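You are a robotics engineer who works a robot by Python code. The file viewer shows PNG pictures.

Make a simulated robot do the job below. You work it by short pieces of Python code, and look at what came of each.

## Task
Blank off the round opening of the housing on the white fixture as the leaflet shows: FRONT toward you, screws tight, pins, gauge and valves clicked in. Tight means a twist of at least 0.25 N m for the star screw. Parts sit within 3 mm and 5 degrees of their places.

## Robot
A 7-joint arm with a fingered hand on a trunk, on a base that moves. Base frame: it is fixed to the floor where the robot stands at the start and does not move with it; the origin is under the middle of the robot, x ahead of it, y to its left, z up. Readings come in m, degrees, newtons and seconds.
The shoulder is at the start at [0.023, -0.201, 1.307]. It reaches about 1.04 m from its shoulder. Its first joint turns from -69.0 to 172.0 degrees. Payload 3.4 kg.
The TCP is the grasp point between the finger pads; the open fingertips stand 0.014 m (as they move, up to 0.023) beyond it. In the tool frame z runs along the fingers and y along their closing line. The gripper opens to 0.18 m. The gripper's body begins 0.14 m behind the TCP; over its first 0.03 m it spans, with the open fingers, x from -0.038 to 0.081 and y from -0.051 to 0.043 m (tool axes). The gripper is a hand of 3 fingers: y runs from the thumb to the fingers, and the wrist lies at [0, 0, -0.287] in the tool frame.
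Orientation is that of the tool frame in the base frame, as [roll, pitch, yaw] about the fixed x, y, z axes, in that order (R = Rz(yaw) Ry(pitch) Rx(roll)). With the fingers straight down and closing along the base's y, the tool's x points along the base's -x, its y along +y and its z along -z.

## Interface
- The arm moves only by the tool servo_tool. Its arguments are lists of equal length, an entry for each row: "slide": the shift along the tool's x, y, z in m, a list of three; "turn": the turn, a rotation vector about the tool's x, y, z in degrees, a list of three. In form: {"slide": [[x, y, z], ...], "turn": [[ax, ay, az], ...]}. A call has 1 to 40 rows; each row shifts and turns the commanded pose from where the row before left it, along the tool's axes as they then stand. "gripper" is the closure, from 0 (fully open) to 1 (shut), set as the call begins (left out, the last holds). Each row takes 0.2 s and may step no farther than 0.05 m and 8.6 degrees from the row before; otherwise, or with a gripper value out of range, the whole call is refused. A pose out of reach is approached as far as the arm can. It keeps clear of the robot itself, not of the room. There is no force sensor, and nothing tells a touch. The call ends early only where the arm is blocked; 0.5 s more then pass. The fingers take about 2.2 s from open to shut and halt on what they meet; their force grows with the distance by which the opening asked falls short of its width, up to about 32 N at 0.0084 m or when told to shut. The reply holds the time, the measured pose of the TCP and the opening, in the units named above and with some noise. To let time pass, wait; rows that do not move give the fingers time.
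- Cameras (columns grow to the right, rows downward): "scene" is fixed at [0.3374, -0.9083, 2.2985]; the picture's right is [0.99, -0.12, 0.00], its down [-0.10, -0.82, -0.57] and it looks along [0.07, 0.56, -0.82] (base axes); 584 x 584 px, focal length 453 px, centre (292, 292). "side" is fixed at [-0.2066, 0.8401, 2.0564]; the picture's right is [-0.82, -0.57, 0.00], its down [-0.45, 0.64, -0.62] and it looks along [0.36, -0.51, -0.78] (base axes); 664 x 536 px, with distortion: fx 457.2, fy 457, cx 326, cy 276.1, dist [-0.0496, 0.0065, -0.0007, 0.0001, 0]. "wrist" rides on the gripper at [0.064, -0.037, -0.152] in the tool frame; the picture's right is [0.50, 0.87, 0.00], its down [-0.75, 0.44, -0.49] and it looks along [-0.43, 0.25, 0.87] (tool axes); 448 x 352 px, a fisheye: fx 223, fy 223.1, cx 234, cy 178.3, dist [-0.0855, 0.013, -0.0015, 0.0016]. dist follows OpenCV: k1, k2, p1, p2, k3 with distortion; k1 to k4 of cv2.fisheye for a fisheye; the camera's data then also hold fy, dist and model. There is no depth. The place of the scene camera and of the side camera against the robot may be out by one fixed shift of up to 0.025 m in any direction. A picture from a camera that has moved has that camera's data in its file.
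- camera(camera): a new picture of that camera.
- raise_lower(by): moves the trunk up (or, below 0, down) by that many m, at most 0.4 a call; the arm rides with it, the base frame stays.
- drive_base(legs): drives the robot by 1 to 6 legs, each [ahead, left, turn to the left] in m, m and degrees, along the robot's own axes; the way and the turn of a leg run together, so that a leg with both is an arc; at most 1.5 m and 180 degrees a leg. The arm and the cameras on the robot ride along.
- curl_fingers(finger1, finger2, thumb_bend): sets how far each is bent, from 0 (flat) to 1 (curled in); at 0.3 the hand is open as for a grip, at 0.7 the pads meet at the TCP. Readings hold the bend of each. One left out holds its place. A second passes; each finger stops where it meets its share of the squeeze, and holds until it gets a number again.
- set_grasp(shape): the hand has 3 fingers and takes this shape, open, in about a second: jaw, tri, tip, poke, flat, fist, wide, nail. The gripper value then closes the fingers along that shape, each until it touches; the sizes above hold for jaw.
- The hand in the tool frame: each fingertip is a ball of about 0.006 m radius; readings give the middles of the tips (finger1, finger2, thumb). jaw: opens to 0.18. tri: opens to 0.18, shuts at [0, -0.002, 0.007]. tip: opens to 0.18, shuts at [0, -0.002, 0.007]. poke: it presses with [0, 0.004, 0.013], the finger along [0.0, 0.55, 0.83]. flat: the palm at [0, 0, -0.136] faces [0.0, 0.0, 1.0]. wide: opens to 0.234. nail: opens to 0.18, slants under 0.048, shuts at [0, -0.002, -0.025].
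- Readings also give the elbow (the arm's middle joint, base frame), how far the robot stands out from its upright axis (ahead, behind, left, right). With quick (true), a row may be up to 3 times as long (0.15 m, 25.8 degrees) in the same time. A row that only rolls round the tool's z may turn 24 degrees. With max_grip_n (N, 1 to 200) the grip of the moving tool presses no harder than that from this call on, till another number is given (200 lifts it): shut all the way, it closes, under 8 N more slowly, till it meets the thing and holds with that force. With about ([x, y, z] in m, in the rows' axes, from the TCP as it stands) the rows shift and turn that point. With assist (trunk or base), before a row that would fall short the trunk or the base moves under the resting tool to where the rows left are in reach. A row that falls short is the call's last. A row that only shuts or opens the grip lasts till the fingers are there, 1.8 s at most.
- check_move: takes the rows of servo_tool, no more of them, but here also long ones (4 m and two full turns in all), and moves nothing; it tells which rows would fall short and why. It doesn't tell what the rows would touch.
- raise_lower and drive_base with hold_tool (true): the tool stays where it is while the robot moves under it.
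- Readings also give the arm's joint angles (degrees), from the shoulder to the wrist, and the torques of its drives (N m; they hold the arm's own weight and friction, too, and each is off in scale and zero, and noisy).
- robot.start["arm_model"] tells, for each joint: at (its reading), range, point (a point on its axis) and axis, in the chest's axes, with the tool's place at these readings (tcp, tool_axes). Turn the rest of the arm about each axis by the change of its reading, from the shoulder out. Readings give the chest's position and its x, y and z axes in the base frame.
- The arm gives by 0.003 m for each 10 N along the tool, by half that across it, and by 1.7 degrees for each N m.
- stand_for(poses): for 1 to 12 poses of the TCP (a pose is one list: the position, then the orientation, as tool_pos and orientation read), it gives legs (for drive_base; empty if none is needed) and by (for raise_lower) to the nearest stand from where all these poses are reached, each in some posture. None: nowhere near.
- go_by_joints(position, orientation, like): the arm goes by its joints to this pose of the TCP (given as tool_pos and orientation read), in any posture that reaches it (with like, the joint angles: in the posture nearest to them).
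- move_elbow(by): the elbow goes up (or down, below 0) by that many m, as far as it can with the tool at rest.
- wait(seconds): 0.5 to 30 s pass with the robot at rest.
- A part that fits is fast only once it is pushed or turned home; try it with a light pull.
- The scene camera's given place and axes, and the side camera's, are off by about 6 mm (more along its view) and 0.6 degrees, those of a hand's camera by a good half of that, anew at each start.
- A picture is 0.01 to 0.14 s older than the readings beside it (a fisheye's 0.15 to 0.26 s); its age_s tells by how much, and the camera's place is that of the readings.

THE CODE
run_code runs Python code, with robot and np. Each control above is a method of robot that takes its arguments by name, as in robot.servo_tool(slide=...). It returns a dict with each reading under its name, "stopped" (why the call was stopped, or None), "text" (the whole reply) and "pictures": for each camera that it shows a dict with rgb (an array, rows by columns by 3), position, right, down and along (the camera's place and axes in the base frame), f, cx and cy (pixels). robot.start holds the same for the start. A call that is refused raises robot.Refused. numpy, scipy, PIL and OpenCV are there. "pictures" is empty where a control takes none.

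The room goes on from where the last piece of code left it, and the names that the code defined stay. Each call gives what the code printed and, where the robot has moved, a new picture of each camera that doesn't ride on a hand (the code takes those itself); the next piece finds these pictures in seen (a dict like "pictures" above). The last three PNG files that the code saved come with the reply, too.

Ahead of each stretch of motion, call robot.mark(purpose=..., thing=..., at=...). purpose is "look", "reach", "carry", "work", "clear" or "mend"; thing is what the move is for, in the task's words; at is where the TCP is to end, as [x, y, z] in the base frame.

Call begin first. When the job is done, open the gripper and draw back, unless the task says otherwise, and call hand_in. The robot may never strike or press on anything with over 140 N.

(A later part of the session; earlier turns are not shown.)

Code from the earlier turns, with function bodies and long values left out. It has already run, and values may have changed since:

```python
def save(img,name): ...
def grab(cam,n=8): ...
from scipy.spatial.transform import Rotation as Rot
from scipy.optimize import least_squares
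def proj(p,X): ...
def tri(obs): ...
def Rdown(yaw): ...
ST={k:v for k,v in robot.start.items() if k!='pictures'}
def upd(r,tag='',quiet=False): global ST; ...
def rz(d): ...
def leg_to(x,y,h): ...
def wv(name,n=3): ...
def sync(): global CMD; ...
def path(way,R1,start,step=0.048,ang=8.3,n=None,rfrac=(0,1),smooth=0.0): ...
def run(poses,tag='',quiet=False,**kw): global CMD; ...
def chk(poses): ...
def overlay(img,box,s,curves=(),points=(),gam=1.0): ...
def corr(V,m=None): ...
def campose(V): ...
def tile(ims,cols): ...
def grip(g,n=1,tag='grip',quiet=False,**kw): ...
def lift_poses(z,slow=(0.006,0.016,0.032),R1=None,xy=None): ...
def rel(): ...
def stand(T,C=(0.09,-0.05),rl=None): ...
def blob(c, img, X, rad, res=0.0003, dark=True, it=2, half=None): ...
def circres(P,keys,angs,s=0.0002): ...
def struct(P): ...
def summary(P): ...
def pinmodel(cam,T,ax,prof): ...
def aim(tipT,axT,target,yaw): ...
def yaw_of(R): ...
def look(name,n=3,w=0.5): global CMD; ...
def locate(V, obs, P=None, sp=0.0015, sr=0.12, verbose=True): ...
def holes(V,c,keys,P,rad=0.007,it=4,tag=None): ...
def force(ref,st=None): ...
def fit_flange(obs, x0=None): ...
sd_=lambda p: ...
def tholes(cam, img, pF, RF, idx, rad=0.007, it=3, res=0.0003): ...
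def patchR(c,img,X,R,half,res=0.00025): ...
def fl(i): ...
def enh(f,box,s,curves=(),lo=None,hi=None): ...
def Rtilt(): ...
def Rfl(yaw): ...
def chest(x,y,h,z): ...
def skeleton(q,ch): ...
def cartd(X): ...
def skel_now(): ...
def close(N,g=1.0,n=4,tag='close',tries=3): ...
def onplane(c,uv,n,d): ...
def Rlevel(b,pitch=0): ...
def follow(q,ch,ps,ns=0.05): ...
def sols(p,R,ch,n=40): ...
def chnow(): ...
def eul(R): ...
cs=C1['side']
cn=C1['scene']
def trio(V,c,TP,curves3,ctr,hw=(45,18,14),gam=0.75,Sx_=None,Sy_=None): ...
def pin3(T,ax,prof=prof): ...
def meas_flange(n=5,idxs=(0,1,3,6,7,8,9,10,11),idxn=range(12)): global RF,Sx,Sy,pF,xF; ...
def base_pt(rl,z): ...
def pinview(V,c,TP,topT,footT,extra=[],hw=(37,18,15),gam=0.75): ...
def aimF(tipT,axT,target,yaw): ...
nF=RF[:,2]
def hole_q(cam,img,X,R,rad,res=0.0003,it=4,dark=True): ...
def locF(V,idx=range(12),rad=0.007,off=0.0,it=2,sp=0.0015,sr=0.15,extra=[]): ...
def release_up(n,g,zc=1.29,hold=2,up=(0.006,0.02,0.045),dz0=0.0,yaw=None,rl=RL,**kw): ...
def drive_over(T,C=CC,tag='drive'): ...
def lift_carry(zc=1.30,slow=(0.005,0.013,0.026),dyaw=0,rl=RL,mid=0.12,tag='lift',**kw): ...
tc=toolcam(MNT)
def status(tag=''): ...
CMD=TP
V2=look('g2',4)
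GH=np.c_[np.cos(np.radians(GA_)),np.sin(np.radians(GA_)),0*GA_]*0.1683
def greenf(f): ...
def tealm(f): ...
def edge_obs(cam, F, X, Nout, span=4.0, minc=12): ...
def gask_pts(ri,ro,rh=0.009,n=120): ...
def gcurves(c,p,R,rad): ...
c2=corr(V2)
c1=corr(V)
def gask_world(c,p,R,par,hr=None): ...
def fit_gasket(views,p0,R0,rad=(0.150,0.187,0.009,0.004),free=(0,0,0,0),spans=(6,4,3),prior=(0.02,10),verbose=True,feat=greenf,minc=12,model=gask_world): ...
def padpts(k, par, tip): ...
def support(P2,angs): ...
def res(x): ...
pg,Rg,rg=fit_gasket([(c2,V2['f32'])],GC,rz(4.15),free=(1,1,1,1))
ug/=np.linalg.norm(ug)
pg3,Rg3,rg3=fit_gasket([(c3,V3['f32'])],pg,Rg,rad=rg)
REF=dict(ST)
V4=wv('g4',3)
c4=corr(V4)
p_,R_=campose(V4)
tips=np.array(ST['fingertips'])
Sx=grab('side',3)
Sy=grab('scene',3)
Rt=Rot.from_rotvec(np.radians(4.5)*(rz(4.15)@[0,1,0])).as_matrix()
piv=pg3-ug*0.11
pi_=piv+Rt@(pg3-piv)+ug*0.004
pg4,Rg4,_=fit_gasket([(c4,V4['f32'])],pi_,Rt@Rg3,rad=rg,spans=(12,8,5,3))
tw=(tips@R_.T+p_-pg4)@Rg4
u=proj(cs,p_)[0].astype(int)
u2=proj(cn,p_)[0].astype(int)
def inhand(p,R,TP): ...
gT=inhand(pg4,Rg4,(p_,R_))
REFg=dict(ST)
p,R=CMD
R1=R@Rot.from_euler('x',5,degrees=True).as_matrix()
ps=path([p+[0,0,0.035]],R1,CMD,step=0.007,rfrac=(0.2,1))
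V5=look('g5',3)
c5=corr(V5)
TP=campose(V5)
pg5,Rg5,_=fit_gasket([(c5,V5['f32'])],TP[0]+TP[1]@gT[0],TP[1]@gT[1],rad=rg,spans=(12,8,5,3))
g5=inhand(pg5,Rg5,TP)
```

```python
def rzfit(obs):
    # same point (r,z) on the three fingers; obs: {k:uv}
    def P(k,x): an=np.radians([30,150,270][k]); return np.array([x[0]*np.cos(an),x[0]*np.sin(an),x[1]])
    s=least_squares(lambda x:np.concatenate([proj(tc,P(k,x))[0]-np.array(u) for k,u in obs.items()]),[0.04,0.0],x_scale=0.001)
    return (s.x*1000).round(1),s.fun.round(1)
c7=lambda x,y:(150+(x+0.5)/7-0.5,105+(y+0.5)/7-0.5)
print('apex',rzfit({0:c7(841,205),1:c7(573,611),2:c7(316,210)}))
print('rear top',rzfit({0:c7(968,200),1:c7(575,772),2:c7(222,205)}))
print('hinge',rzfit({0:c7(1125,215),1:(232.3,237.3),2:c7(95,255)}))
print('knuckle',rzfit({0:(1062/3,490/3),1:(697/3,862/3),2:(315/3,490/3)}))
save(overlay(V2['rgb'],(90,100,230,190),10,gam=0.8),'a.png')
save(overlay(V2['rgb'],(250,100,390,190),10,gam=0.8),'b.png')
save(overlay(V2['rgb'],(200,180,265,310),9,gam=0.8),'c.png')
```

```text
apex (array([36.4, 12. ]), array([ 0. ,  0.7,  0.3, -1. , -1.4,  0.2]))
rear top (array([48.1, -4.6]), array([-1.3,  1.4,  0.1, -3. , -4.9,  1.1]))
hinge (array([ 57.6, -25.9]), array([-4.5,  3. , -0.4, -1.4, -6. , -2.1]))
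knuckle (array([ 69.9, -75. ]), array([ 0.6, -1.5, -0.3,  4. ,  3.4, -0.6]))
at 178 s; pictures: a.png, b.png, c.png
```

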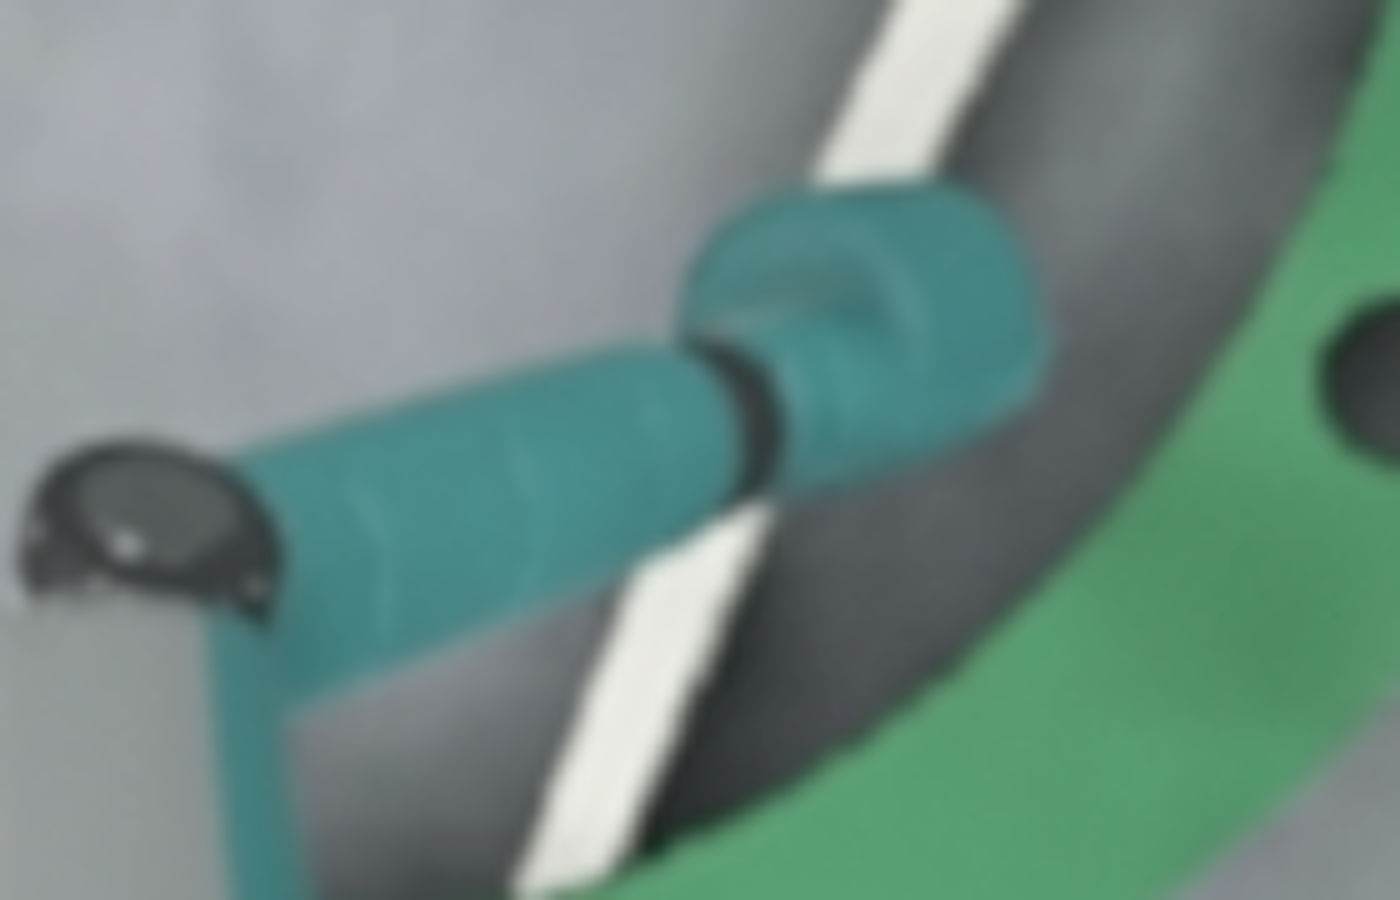

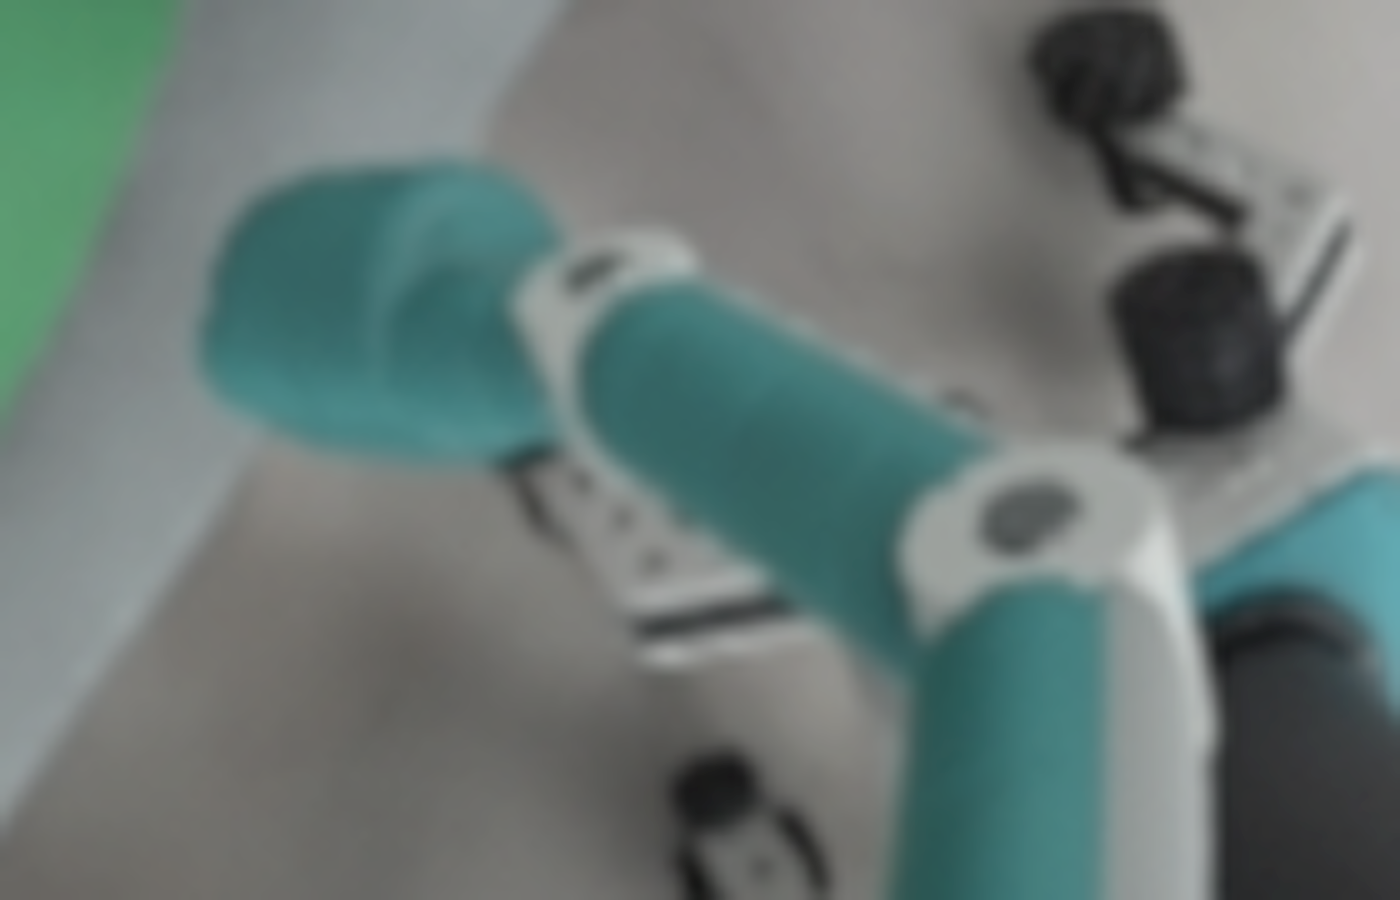

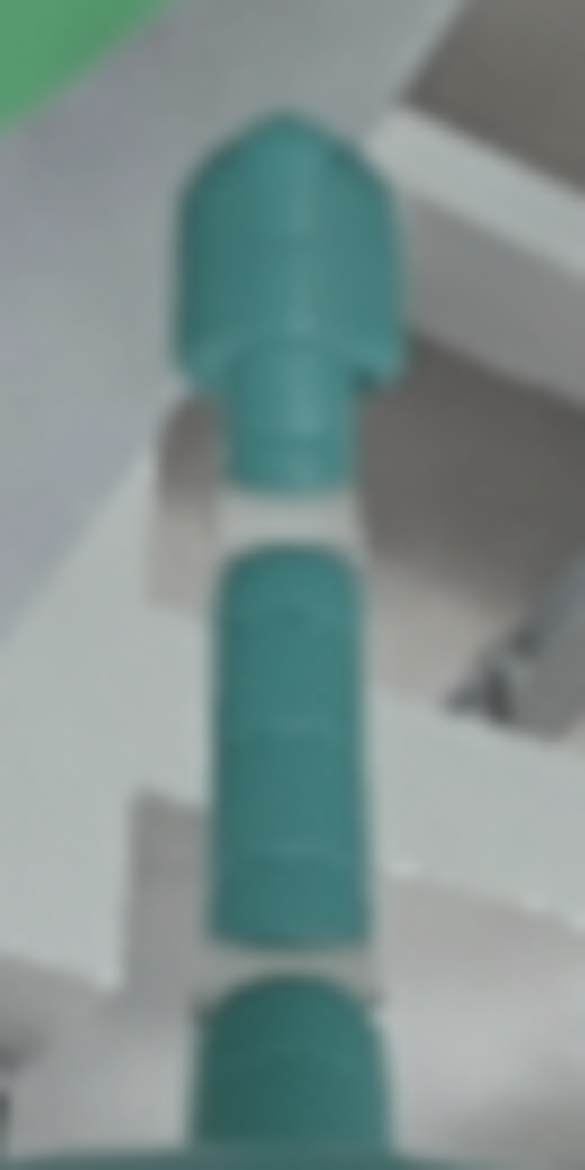

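```python
robot.mark(purpose="mend",thing="gasket (set back on its rails to grip anew)",at=[0.616,-0.058,0.926])
Rg_t=Rdown(274.0)@Rot.from_euler('x',-5.4,degrees=True).as_matrix()
Tg2=np.array([0.6155,-0.0585,0.9262])
ps=path([Tg2],Rg_t,CMD,step=0.012)
r=run(ps,'lower',quiet=True)
r=grip(0.655,n=3,max_grip_n=200)
V6=look('g6',3); c6=corr(V6); TP=campose(V6)
pg6,Rg6,_=fit_gasket([(c6,V6['f32'])],pg3+ug*0.006,Rg3,rad=rg,spans=(12,8,5,3))
def tips_in(p,R,TP):
    tips=np.array(ST['fingertips']); tw=(tips@TP[1].T+TP[0]-p)@R
    print('tips in gasket frame',tw.round(4),'radius',np.hypot(tw[:,0],tw[:,1]).round(4),'tcp',TP[0]); return tw
tw=tips_in(pg6,Rg6,TP)
save(overlay(V6['rgb'],(0,0,320,240),4,gcurves(c6,pg6,Rg6,rg)),'a.png')
```

```text
[grip] t=181.7 stop=None pos=[0.6145, -0.0567, 0.9282] ori=[174.5, 0.1, -85.8] w=0.0618 base=[-0.0984, -0.1379, 66.3]
    q=[-36.3, 97.3, -1.3, 76.1, -68.4, 58.9, 42.6] tau=[7.93, 16.24, 5.8, -1.22, 0.37, 0.16, 0.2] chestz=1.3893
    tips=[[0.0332, 0.0188, 0.0069], [-0.0316, 0.0184, 0.007], [-0.0001, -0.0372, 0.0078]] bend=[0.56, 0.56, 0.56]
fit [ 0.7889 -0.0449  0.9196] [0.07 0.1  3.99] par [0.1508 0.186  0.0092 0.0021] n [126] med px 0.09 sd [0.13 0.16 0.34] [0.14 0.1  0.07] [0. 0. 0. 0.]
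tips in gasket frame [[-0.1941 -0.033   0.0028]
 [-0.1939  0.0318  0.0028]
 [-0.1385  0.0005 -0.0032]] radius [0.1969 0.1965 0.1385] tcp [ 0.6145 -0.0569  0.9279]
at 182 s; pictures: scene, side, a.png
```

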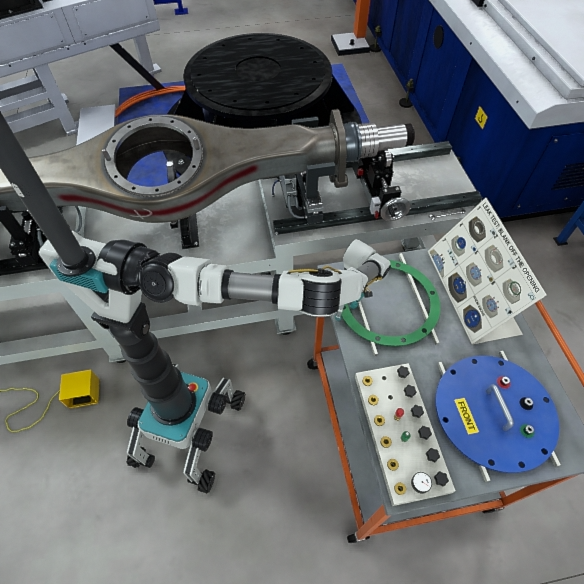

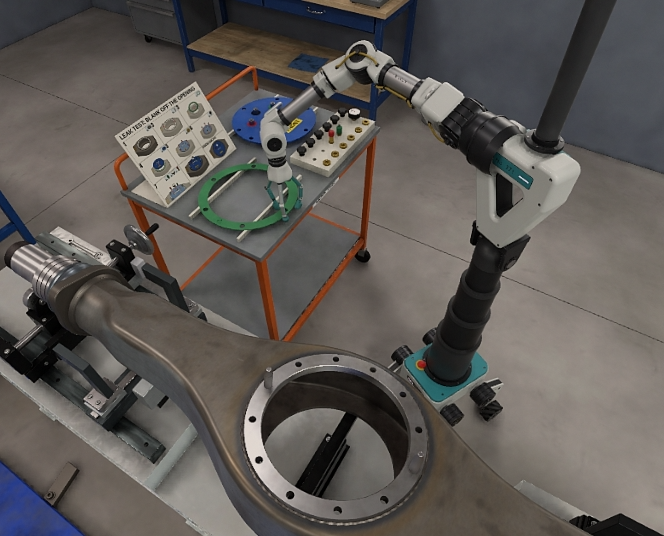

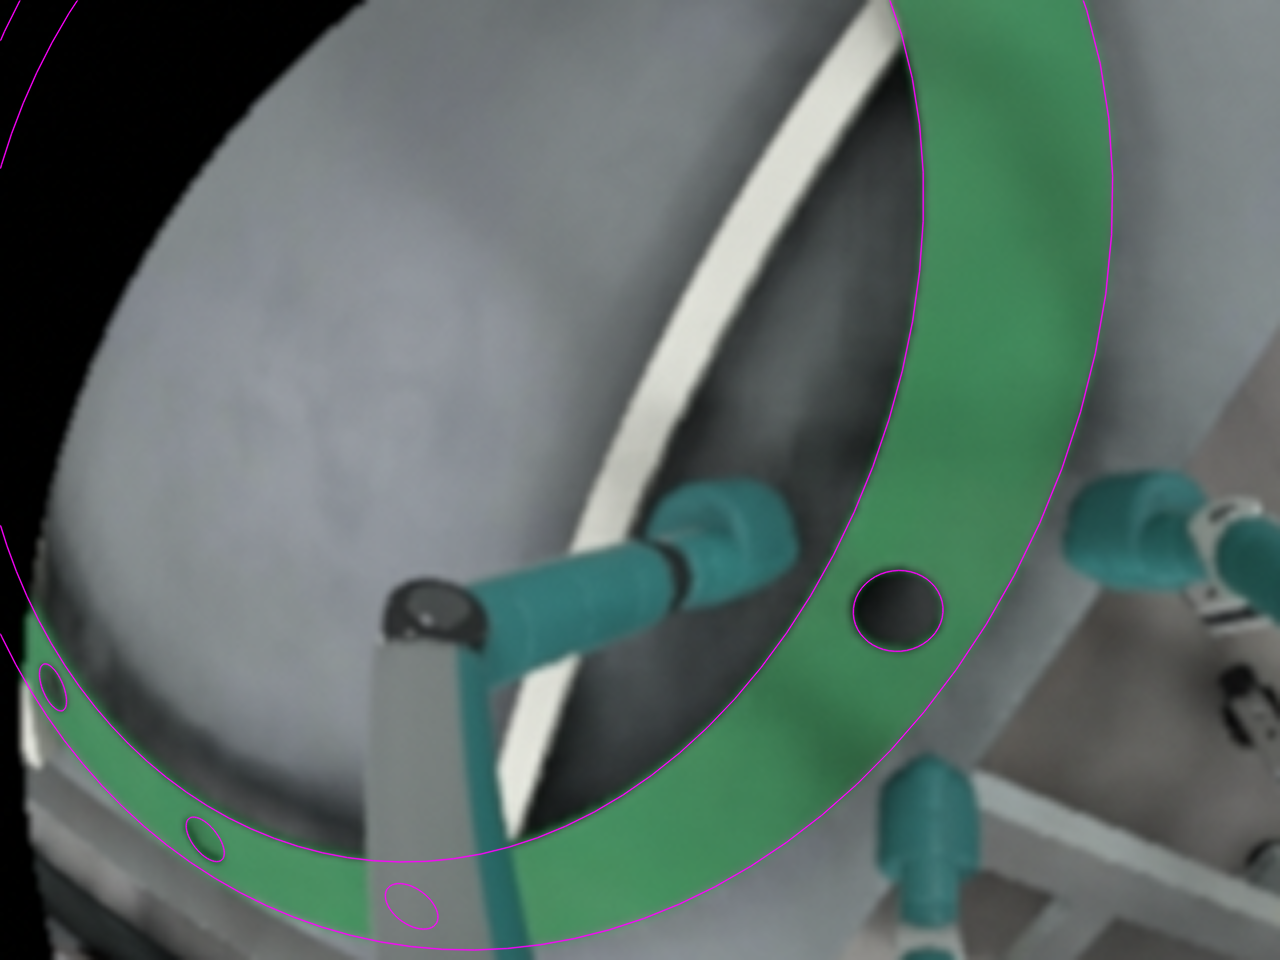

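```python
robot.mark(purpose="reach",thing="gasket",at=[0.614,-0.057,0.926])
p,R=CMD
r=run([(p+[-0.0005,0,-0.0016],R)],'adj',max_grip_n=26)
r=upd(robot.curl_fingers(finger1=0.604,finger2=0.604,thumb_bend=0.637),'curl')
V7=look('g7',3,w=0); c7_=corr(V7); TP=campose(V7)
pg7,Rg7,_=fit_gasket([(c7_,V7['f32'])],pg6,Rg6,rad=rg,spans=(12,8,5,3))
tw=tips_in(pg7,Rg7,TP)
save(overlay(V7['rgb'],(0,0,320,240),4,gcurves(c7_,pg7,Rg7,rg)),'a.png')
```

```text
[adj] t=182.7 stop=None pos=[0.6149, -0.058, 0.9274] ori=[174.5, 0.1, -85.8] w=0.0618 base=[-0.0984, -0.1379, 66.3]
    q=[-37.1, 97.5, -1.0, 76.1, -68.1, 58.5, 42.6] tau=[8.06, 16.35, 6.16, -1.18, 0.41, 0.03, 0.19] chestz=1.3893
    tips=[[0.0332, 0.0188, 0.0069], [-0.0316, 0.0184, 0.007], [-0.0001, -0.0372, 0.0078]] bend=[0.56, 0.56, 0.56]
[curl] t=183.9 stop=None pos=[0.6146, -0.0581, 0.9271] ori=[174.6, 0.1, -85.8] w=0.0319 base=[-0.0984, -0.1379, 66.3]
    q=[-37.3, 97.5, -0.9, 76.0, -67.9, 58.6, 42.5] tau=[8.42, 16.07, 6.59, -1.73, 0.43, 0.11, 0.12] chestz=1.3893
    tips=[[0.0248, 0.0156, 0.0071], [-0.0246, 0.016, 0.0077], [0.0, -0.0245, 0.0069]] bend=[0.6, 0.6, 0.62]
fit [ 0.7845 -0.0444  0.9206] [0.21 0.25 3.96] par [0.1508 0.186  0.0092 0.0021] n [131] med px 0.12 sd [0.14 0.16 0.33] [0.13 0.1  0.07] [0. 0. 0. 0.]
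tips in gasket frame [[-0.186  -0.0247 -0.0006]
 [-0.1866  0.0247 -0.0012]
 [-0.1461  0.0002 -0.0041]] radius [0.1876 0.1883 0.1461] tcp [ 0.615  -0.056   0.9264]
at 184 s; pictures: scene, side, a.png
```

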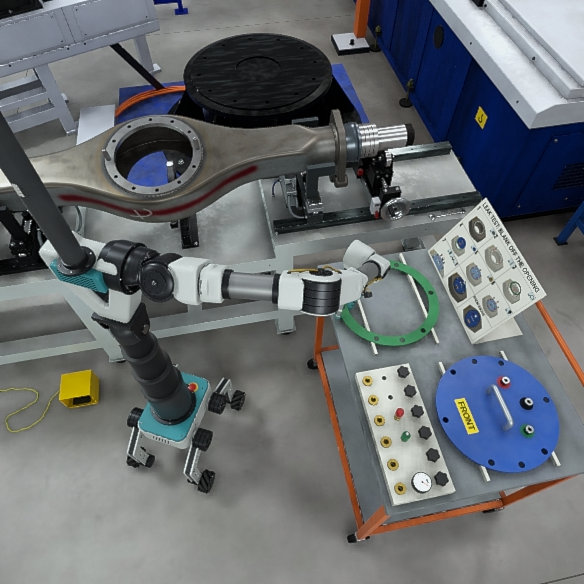

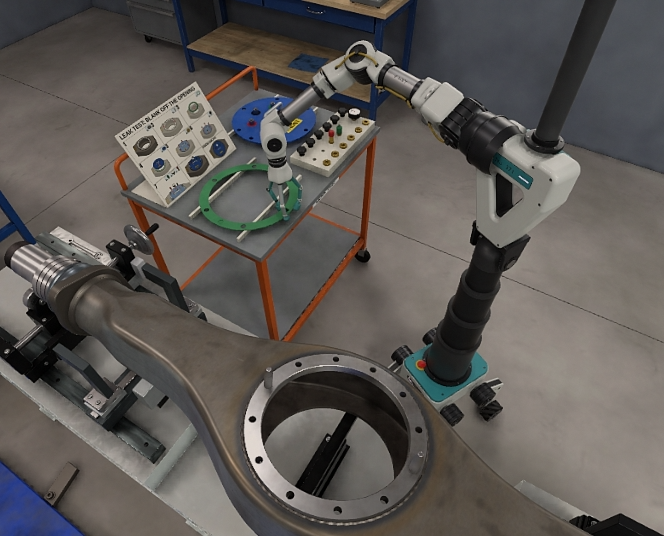

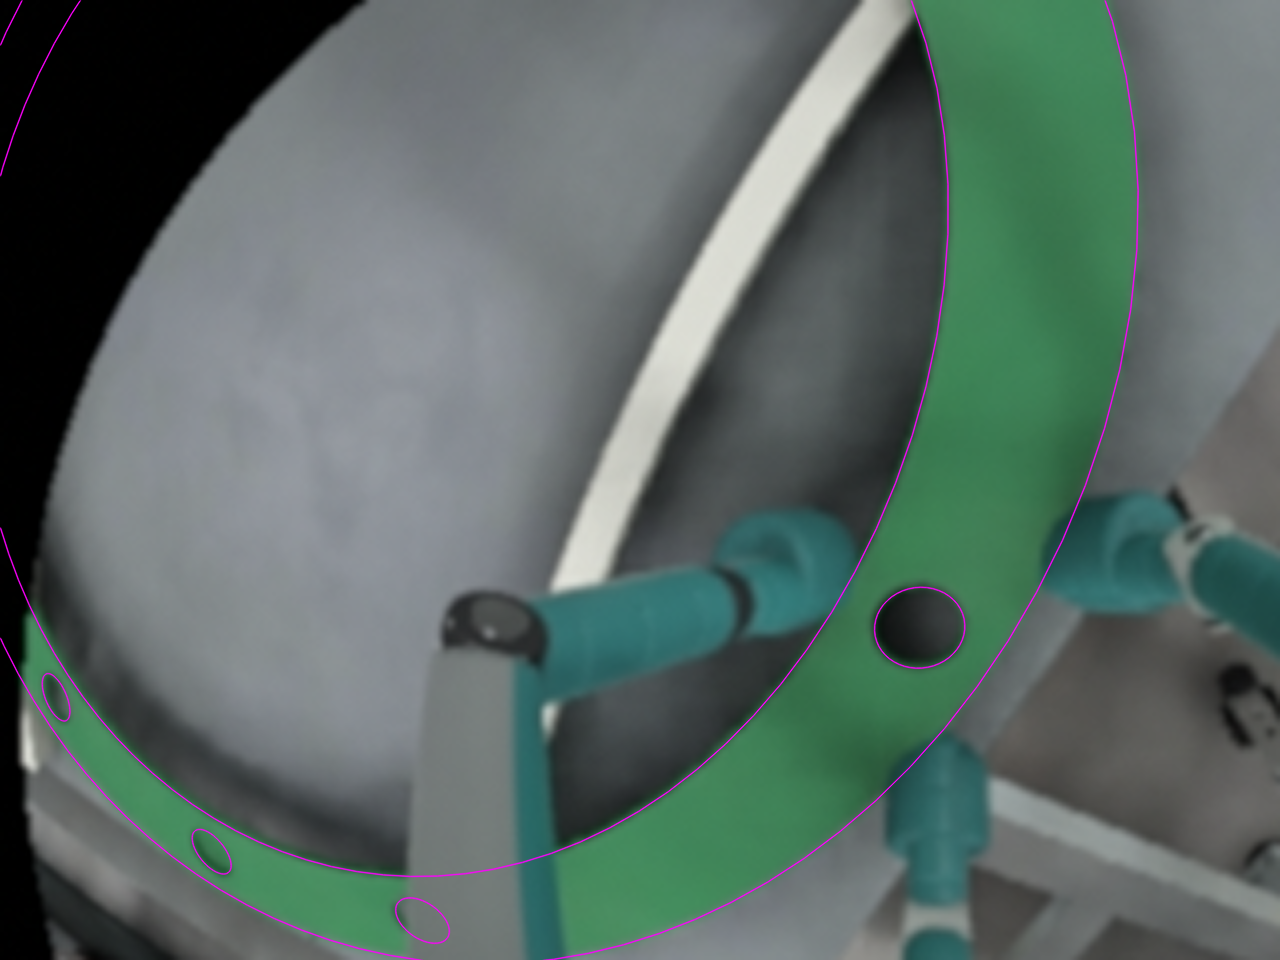

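```python
gT=inhand(pg7,Rg7,TP); print(gT[0],Rot.from_matrix(gT[1]).as_euler('xyz',degrees=True))
REFg=dict(ST)
robot.mark(purpose="carry",thing="gasket",at=[float(v) for v in fl(9)+nF*0.02])
p,R=CMD
r=run([(p+[0,0,d],R) for d in (0.003,0.008,0.016,0.025)],'lift')
def gcheck(name,w=0.5,save_=True):
    global gT,Vg,TP,pg,Rg
    Vg=look(name,3,w=w); c=corr(Vg); TP=campose(Vg)
    pg,Rg,_=fit_gasket([(c,Vg['f32'])],TP[0]+TP[1]@gT[0],TP[1]@gT[1],rad=rg,spans=(12,8,5,3))
    gT=inhand(pg,Rg,TP); print('in hand',gT[0],Rot.from_matrix(gT[1]).as_euler('xyz',degrees=True)); tips_in(pg,Rg,TP)
    if save_: save(overlay(Vg['rgb'],(0,0,448,352),3,gcurves(c,pg,Rg,rg)),'a.png')
gcheck('g8')
print(force(REFg))
```

```text
[ 0.0008 -0.1697 -0.0104] [-179.9359    5.2077  -89.7703]
[lift] t=185.2 stop=None pos=[0.6145, -0.0595, 0.9534] ori=[174.8, 0.1, -85.9] w=0.0372 base=[-0.0984, -0.1379, 66.3]
    q=[-20.8, 99.9, -16.5, 78.7, -66.6, 59.4, 43.0] tau=[8.44, 19.62, 6.16, -1.39, 0.31, 0.2, 0.24] chestz=1.3884
    tips=[[0.0271, 0.019, 0.0089], [-0.0266, 0.019, 0.0092], [-0.0007, -0.0263, 0.0095]] bend=[0.58, 0.58, 0.63]
fit [ 0.7834 -0.0451  0.9196] [0.25 0.11 5.49] par [0.1508 0.186  0.0092 0.0021] n [137] med px 0.11 sd [0.16 0.16 0.37] [0.15 0.1  0.08] [0. 0. 0. 0.]
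in hand [-0.0022 -0.1711  0.0176] [179.9791   5.0954 -91.4605]
tips in gasket frame [[-0.1869 -0.0236  0.0266]
 [-0.1829  0.0284  0.0265]
 [-0.1469  0.001   0.0229]] radius [0.1884 0.185  0.1469] tcp [ 0.6152 -0.0593  0.9527]
[-0.57  0.82 -1.68  0.01  0.05  0.08]
at 186 s; pictures: scene, side, a.png
```

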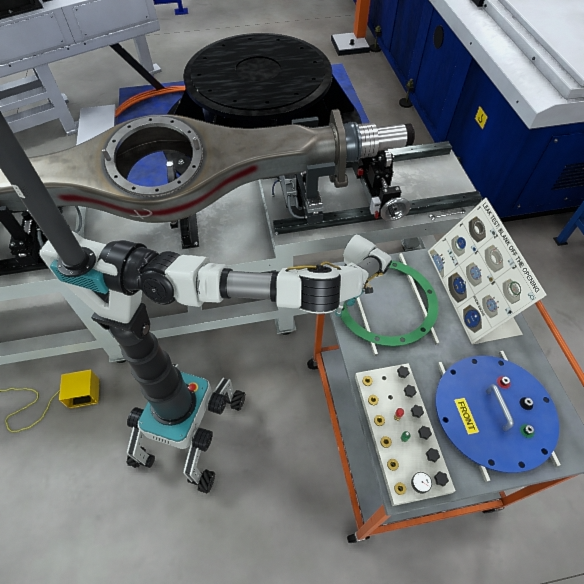

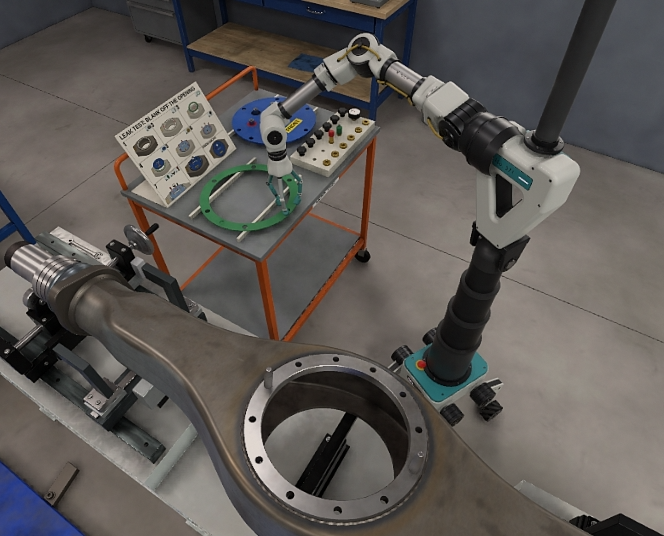

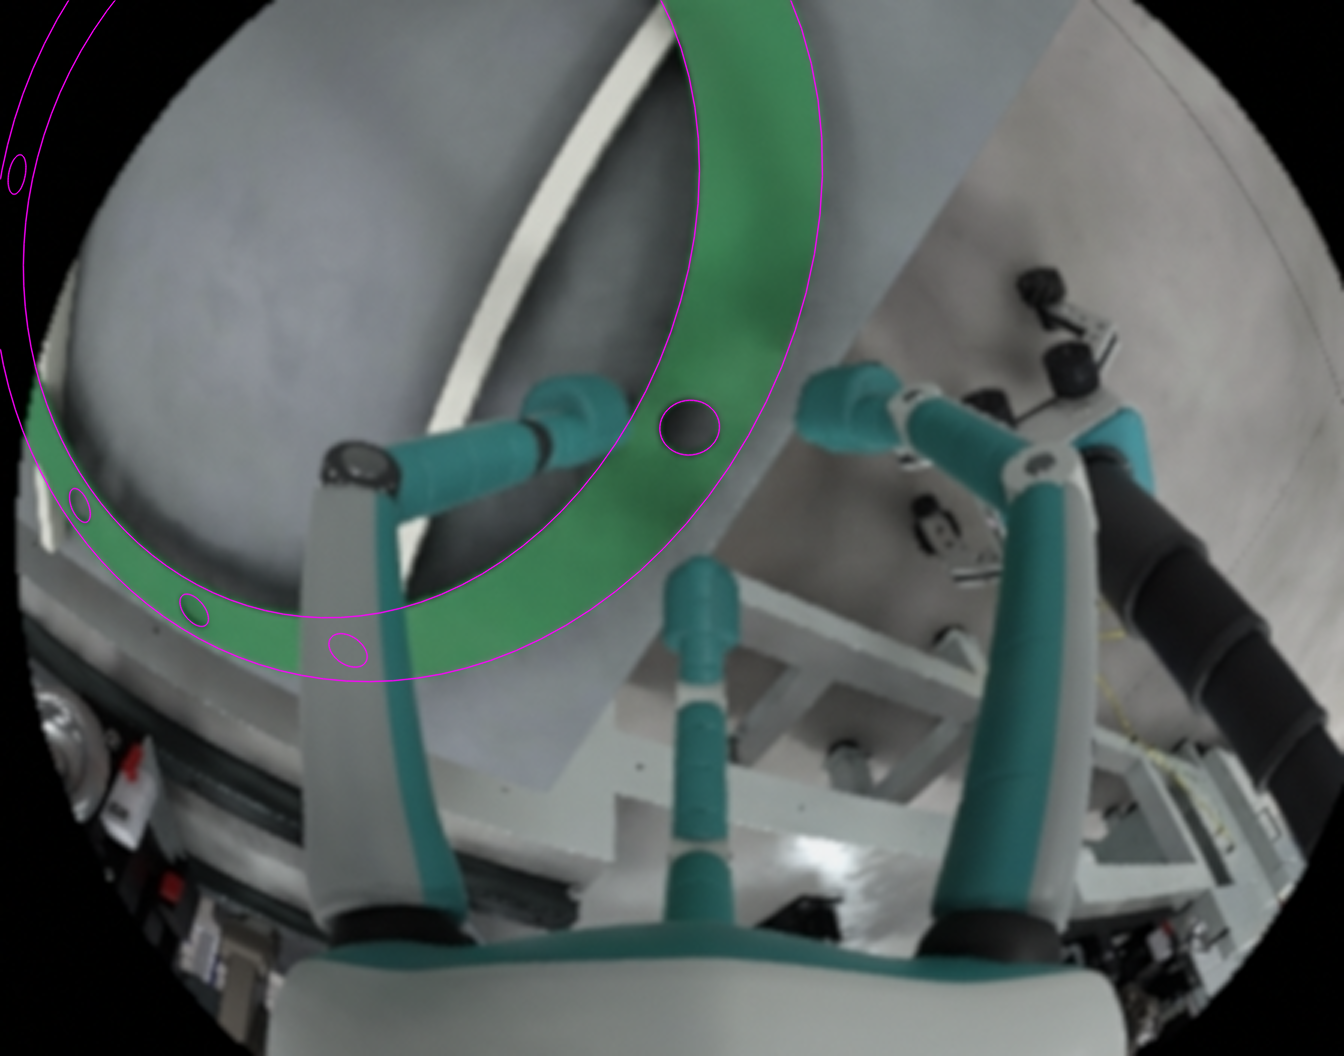

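```python
print([ (j['range']) for j in robot.start['arm_model']['joints']] if 'joints' in robot.start['arm_model'] else robot.start['arm_model'])
def Rlean(yaw,th): return Rdown(yaw)@Rot.from_euler('x',-th,degrees=True).as_matrix()
for th in (25,35):
    ps=path([[0.612,-0.058,0.925]],Rlean(275,th),CMD); print(th,chk(ps))
```

```text
{'at': [17.2, 120.81, -14.08, 86.4, -61.1, 96.09, 79.61], 'range': [[-66.0, 170.0], [-23.0, 147.0], [-147.0, 147.0], [2.0, 144.0], [-164.0, 164.0], [-115.0, 115.0], [-172.0, 172.0]], 'point': [[0.0185, -0.1177, 0.0013], [0.0185, -0.1926, 0.0018], [0.0009, -0.2914, 0.0589], [-0.0083, -0.5259, 0.195], [0.0959, -0.5733, 0.2243], [0.3437, -0.5509, 0.2526], [0.3444, -0.5515, 0.1976]], 'axis': [[-0.0001, -1.0, 0.0064], [-0.955, -0.0018, -0.2967], [-0.152, -0.8557, 0.4946], [-0.0148, 0.5023, 0.8646], [0.9768, -0.1776, 0.1199], [0.18, 0.9836, -0.0094], [0.0119, -0.0117, -0.9999]], 'slides': [False, False, False, False, False, False, False], 'tcp': [0.3472, -0.5542, -0.0346], 'tool_axes': [[-0.9999, -0.0005, -0.0119], [-0.0003, 0.9999, -0.0117], [0.0119, -0.0117, -0.9999]]}
25 every row is in reach
fingertips at the last pose, as now bent (base frame): [[0.596, -0.084, 0.924], [0.592, -0.032, 0.923], [0.629, -0.055, 0.907]]
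35 every row is in reach
fingertips at the last pose, as now bent (base frame): [[0.596, -0.084, 0.927], [0.592, -0.032, 0.926], [0.625, -0.056, 0.904]]
at 186 s; pictures: scene, side
```

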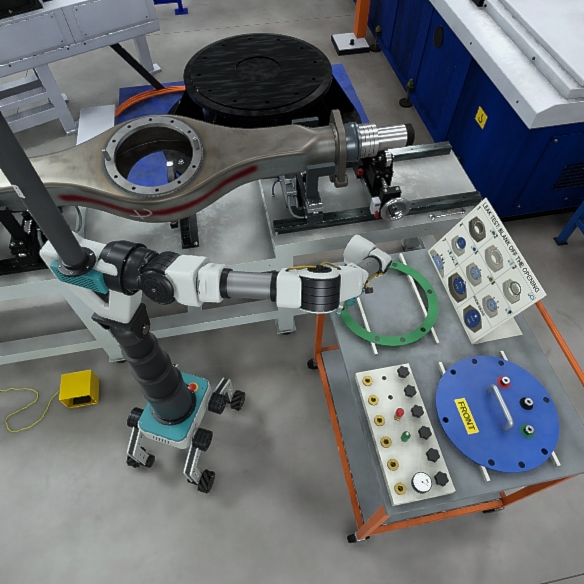

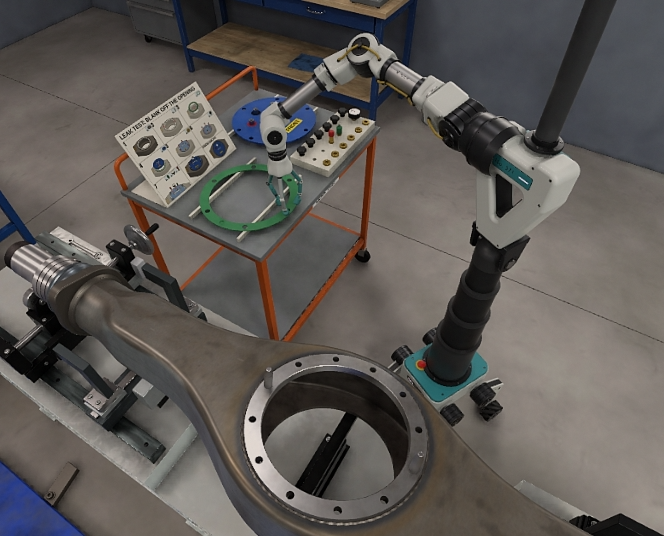

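```python
c8=corr(Vg)
X,e=tri([(c1,(619.5/3-.33,490/3-.33)),(c2,(580/3-.33,783/3-.33)),(c8,(547/3-.33,792/3-.33)),(c5,(550/3-.33,836/3-.33))]); print('cart corner',X,e)
u=proj(cn,X)[0].astype(int); u2=proj(cs,X)[0].astype(int)
ims=[overlay(Sy['rgb'],(u[0]-15,u[1]-15,u[0]+15,u[1]+15),16,points=[proj(cn,X)[0]]),overlay(Sx['rgb'],(u2[0]-15,u2[1]-15,u2[0]+15,u2[1]+15),16,points=[proj(cs,X)[0]])]
# rail ends
def railbox(xc,y0,y1,w,z0,z1):
    out=[]
    for z in (z0,z1):
        P=np.array([[xc-w/2,y0,z],[xc+w/2,y0,z],[xc+w/2,y1,z],[xc-w/2,y1,z],[xc-w/2,y0,z]])
        P=np.vstack([np.linspace(P[i],P[i+1],12) for i in range(4)])
        out.append(P@rz(4.15).T+[0.7946,-0.045,0])
    return out
cur=railbox(-0.1105,-0.21,0.21,0.01,0.8975,0.9175)+railbox(0.1105,-0.21,0.21,0.01,0.8975,0.9175)
save(tile(ims,2),'b.png')
save(overlay(V2['rgb'],(10,10,170,250),5,[proj(c2,k) for k in cur]),'a.png')
q=np.array(ST['joint angles']); ch=chnow()
ps=path([[0.612,-0.058,0.925]],Rlean(275,33),CMD)
q1,m,e,Q=follow(q,ch,ps); print(q1.round(0),m,e)
for rl,th in (((0.38,-0.62),20),((0.33,-0.54),20),((0.33,-0.54),8)):
    ps2=path([[0.612,-0.058,1.1],base_pt(rl,1.33)],Rlean(275,th),ps[-1])
    q2,m,e,Q=follow(q1,ch,ps2); print(rl,th,q2.round(0),round(m),e)
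```

```text
cart corner [0.5694 0.139  0.9228] [0.0035 0.0082 0.0083 0.0141]
[-66. 122. -10.  45.   3.  83.   0.] 0.0 0.17837713388248366
(0.38, -0.62) 20 [-21. 133. -28.  54. -20. 101.  17.] 0 0.12262576503920328
(0.33, -0.54) 20 [ -1. 136. -32.  80. -27.  93.  29.] 0 0.12109205701672951
(0.33, -0.54) 8 [  8. 139. -32.  90. -35.  83.  36.] 0 0.1099624624333126
at 186 s; pictures: b.png, a.png
```

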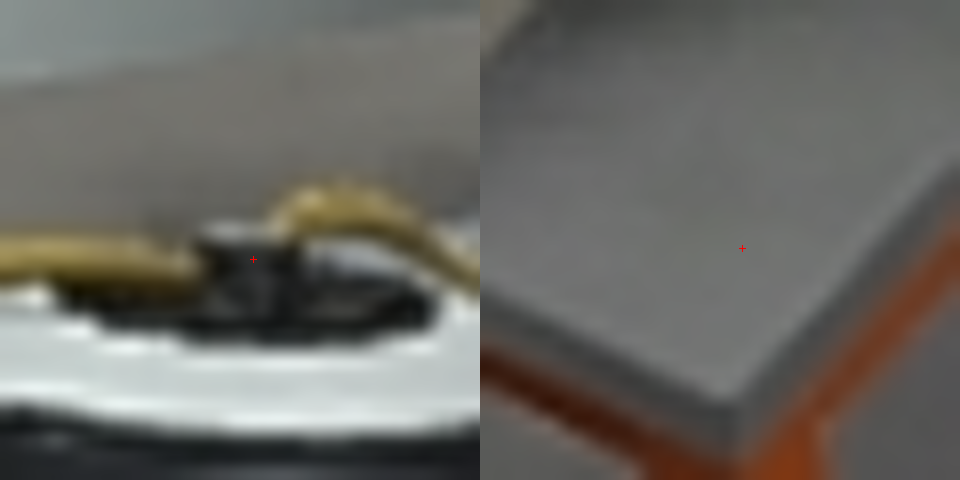

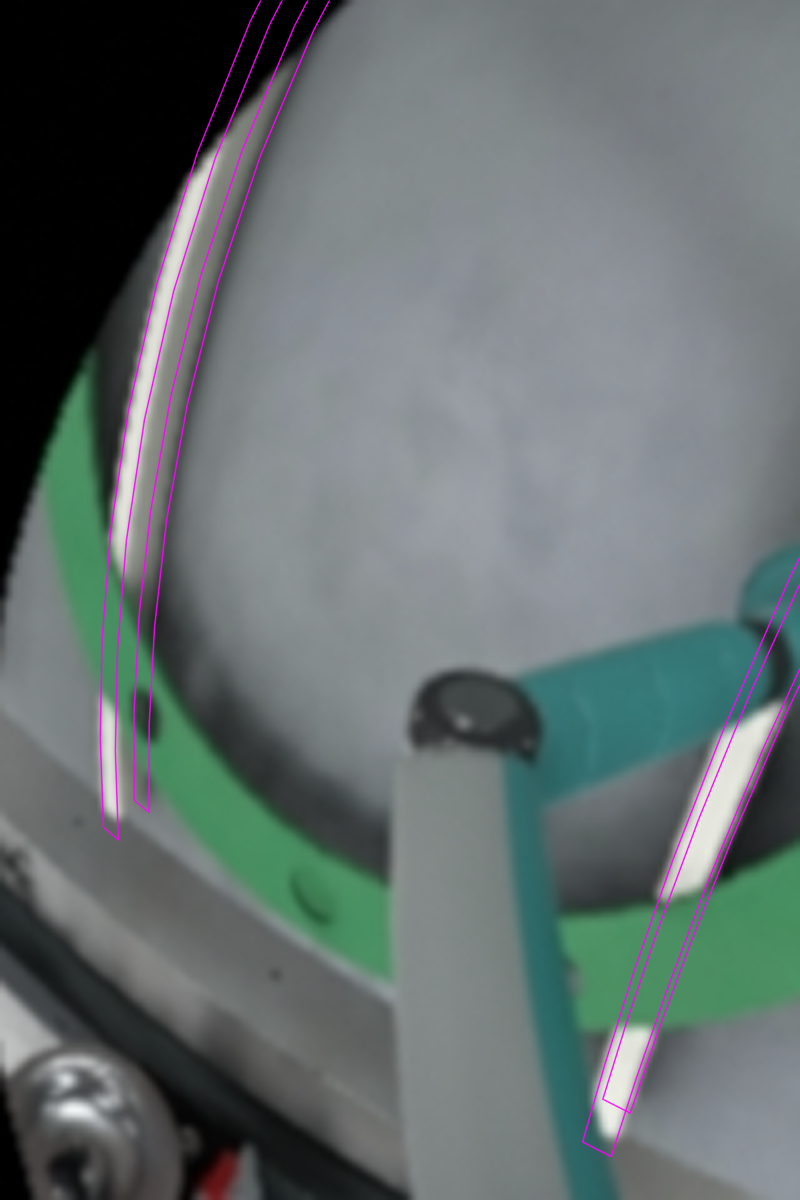

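```python
x0,y0,h0=ST['robot x, y, heading']; chz=ST['chest position'][2]
for dx,dy,dh,dz in [(0,0,0,0),(0.06,0,0,0),(0.10,0,0,0),(0.14,0,0,0),(0,0,0,-0.08),(0.1,0,10,0),(0.1,0,-10,0),(0.12,0.0,20,0)]:
    ch2=chest(x0+dx,y0+dy,h0+dh,chz+dz)
    q0,m0,e0,_=follow(q,ch2,[CMD]*3)
    ps=path([[0.612,-0.058,0.925]],Rlean(275,33),CMD)
    q1,m,e,Q=follow(q0,ch2,ps)
    ps2=path([[0.612,-0.058,1.1],[0.612,-0.058,1.33]],Rlean(275,15),ps[-1])
    q2,m2,e2,Q=follow(q1,ch2,ps2)
    print((dx,dy,dh,dz),q0.round(0),q1.round(0),round(m),round(e,3),q2.round(0),round(m2),round(e2,3))
```

```text
(0, 0, 0, 0) [-28.  97.  -8.  76. -68.  61.  42.] [-66. 122. -10.  45.   4.  83.  -0.] 0 0.189 [-11. 134. -32.  64. -25.  94.  20.] 0 0.13
(0.06, 0, 0, 0) [-12. 102. -29.  89. -68.  54.  50.] [ 20.  69. -27.  49. -85. 102.  30.] 13 0.0 [  8. 119. -16.  76. -50. 102.  42.] 13 0.0
(0.1, 0, 0, 0) [-11. 106. -33.  97. -69.  49.  55.] [  9.  73. -24.  61. -78.  96.  37.] 19 0.0 [ 11. 128. -26.  86. -41.  94.  41.] 19 0.0
(0.14, 0, 0, 0) [-11. 108. -34. 104. -71.  45.  62.] [  0.  77. -23.  72. -72.  89.  42.] 26 0.0 [ 15. 131. -29.  94. -39.  91.  45.] 16 0.0
(0, 0, 0, -0.08) [ -8. 106. -27.  80. -60.  64.  41.] [-66. 117.  -2.  45. -12.  88.   8.] 0 0.058 [-11. 134. -24.  53. -29. 107.  21.] 2 0.0
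(0.1, 0, 10, 0) [  3. 115. -64. 102. -53.  35.  44.] [  6.  95. -60.  70. -40.  73.  24.] 34 0.0 [ 23. 138. -49.  90. -36.  90.  35.] 9 0.0
(0.1, 0, -10, 0) [-49. 113.   7.  92. -65.  49.  54.] [-66. 129.   0.  66. -10.  69.  12.] 0 0.098 [-10. 133. -10.  81. -34.  91.  37.] 0 0.035
(0.12, 0.0, 20, 0) [ 15. 121. -89. 108. -43.  25.  35.] [ 22. 105. -95.  80. -23.  61.  13.] 27 0.0 [ 35. 147. -64.  95. -38.  90.  34.] 0 0.008
at 186 s; pictures: none, as the robot has not moved
```

```python
pgW,RgW=pg.copy(),Rg.copy()
robot.mark(purpose="mend",thing="gasket (grip anew: thumb under the inner edge, fingers on top)",at=[0.618,-0.061,0.925])
r=upd(robot.drive_base(legs=[leg_to(x0+0.105,y0,h0+6)],hold_tool=True),'step'); sync()
r=upd(robot.curl_fingers(finger1=0.637,finger2=0.637,thumb_bend=0.637),'curl')
Vg=look('g9',3,w=0); c=corr(Vg); TP=campose(Vg)
pg,Rg,_=fit_gasket([(c,Vg['f32'])],pgW,RgW,rad=rg,spans=(12,8,5,3)); tw=tips_in(pg,Rg,TP)
save(overlay(Vg['rgb'],(0,0,448,352),3,gcurves(c,pg,Rg,rg)),'a.png')
```

```text
[step] t=188.7 stop=None pos=[0.6126, -0.0622, 0.9532] ori=[174.8, -0.2, -86.0] w=0.0294 base=[0.0068, -0.1377, 72.1]
    q=[-3.8, 115.2, -51.9, 103.3, -58.2, 37.0, 50.6] tau=[5.07, 17.83, 3.53, -1.47, 0.15, 0.23, 0.15] chestz=1.3877
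    tips=[[0.0252, 0.0141, 0.0065], [-0.0249, 0.014, 0.0074], [0.0001, -0.0223, 0.0068]] bend=[0.6, 0.6, 0.63]
[curl] t=190.3 stop=None pos=[0.6132, -0.0618, 0.9509] ori=[174.8, -0.2, -86.0] w=0.0233 base=[0.0069, -0.1378, 72.1]
    q=[-4.2, 114.7, -51.3, 102.8, -58.4, 37.2, 50.8] tau=[5.08, 17.79, 3.7, -1.45, 0.12, 0.23, 0.16] chestz=1.3877
    tips=[[0.0197, 0.0108, 0.0074], [-0.0193, 0.0114, 0.0072], [0.0001, -0.0223, 0.0068]] bend=[0.63, 0.63, 0.63]
fit [ 0.7825 -0.0444  0.9208] [ 0.27 -0.02  5.65] par [0.1508 0.186  0.0092 0.0021] n [136] med px 0.11 sd [0.16 0.16 0.37] [0.15 0.11 0.08] [0. 0. 0. 0.]
tips in gasket frame [[-0.1815 -0.0189  0.0257]
 [-0.1811  0.0201  0.0258]
 [-0.148  -0.0002  0.0232]] radius [0.1825 0.1822 0.148 ] tcp [ 0.6137 -0.0607  0.9527]
at 190 s; pictures: scene, side, a.png
```

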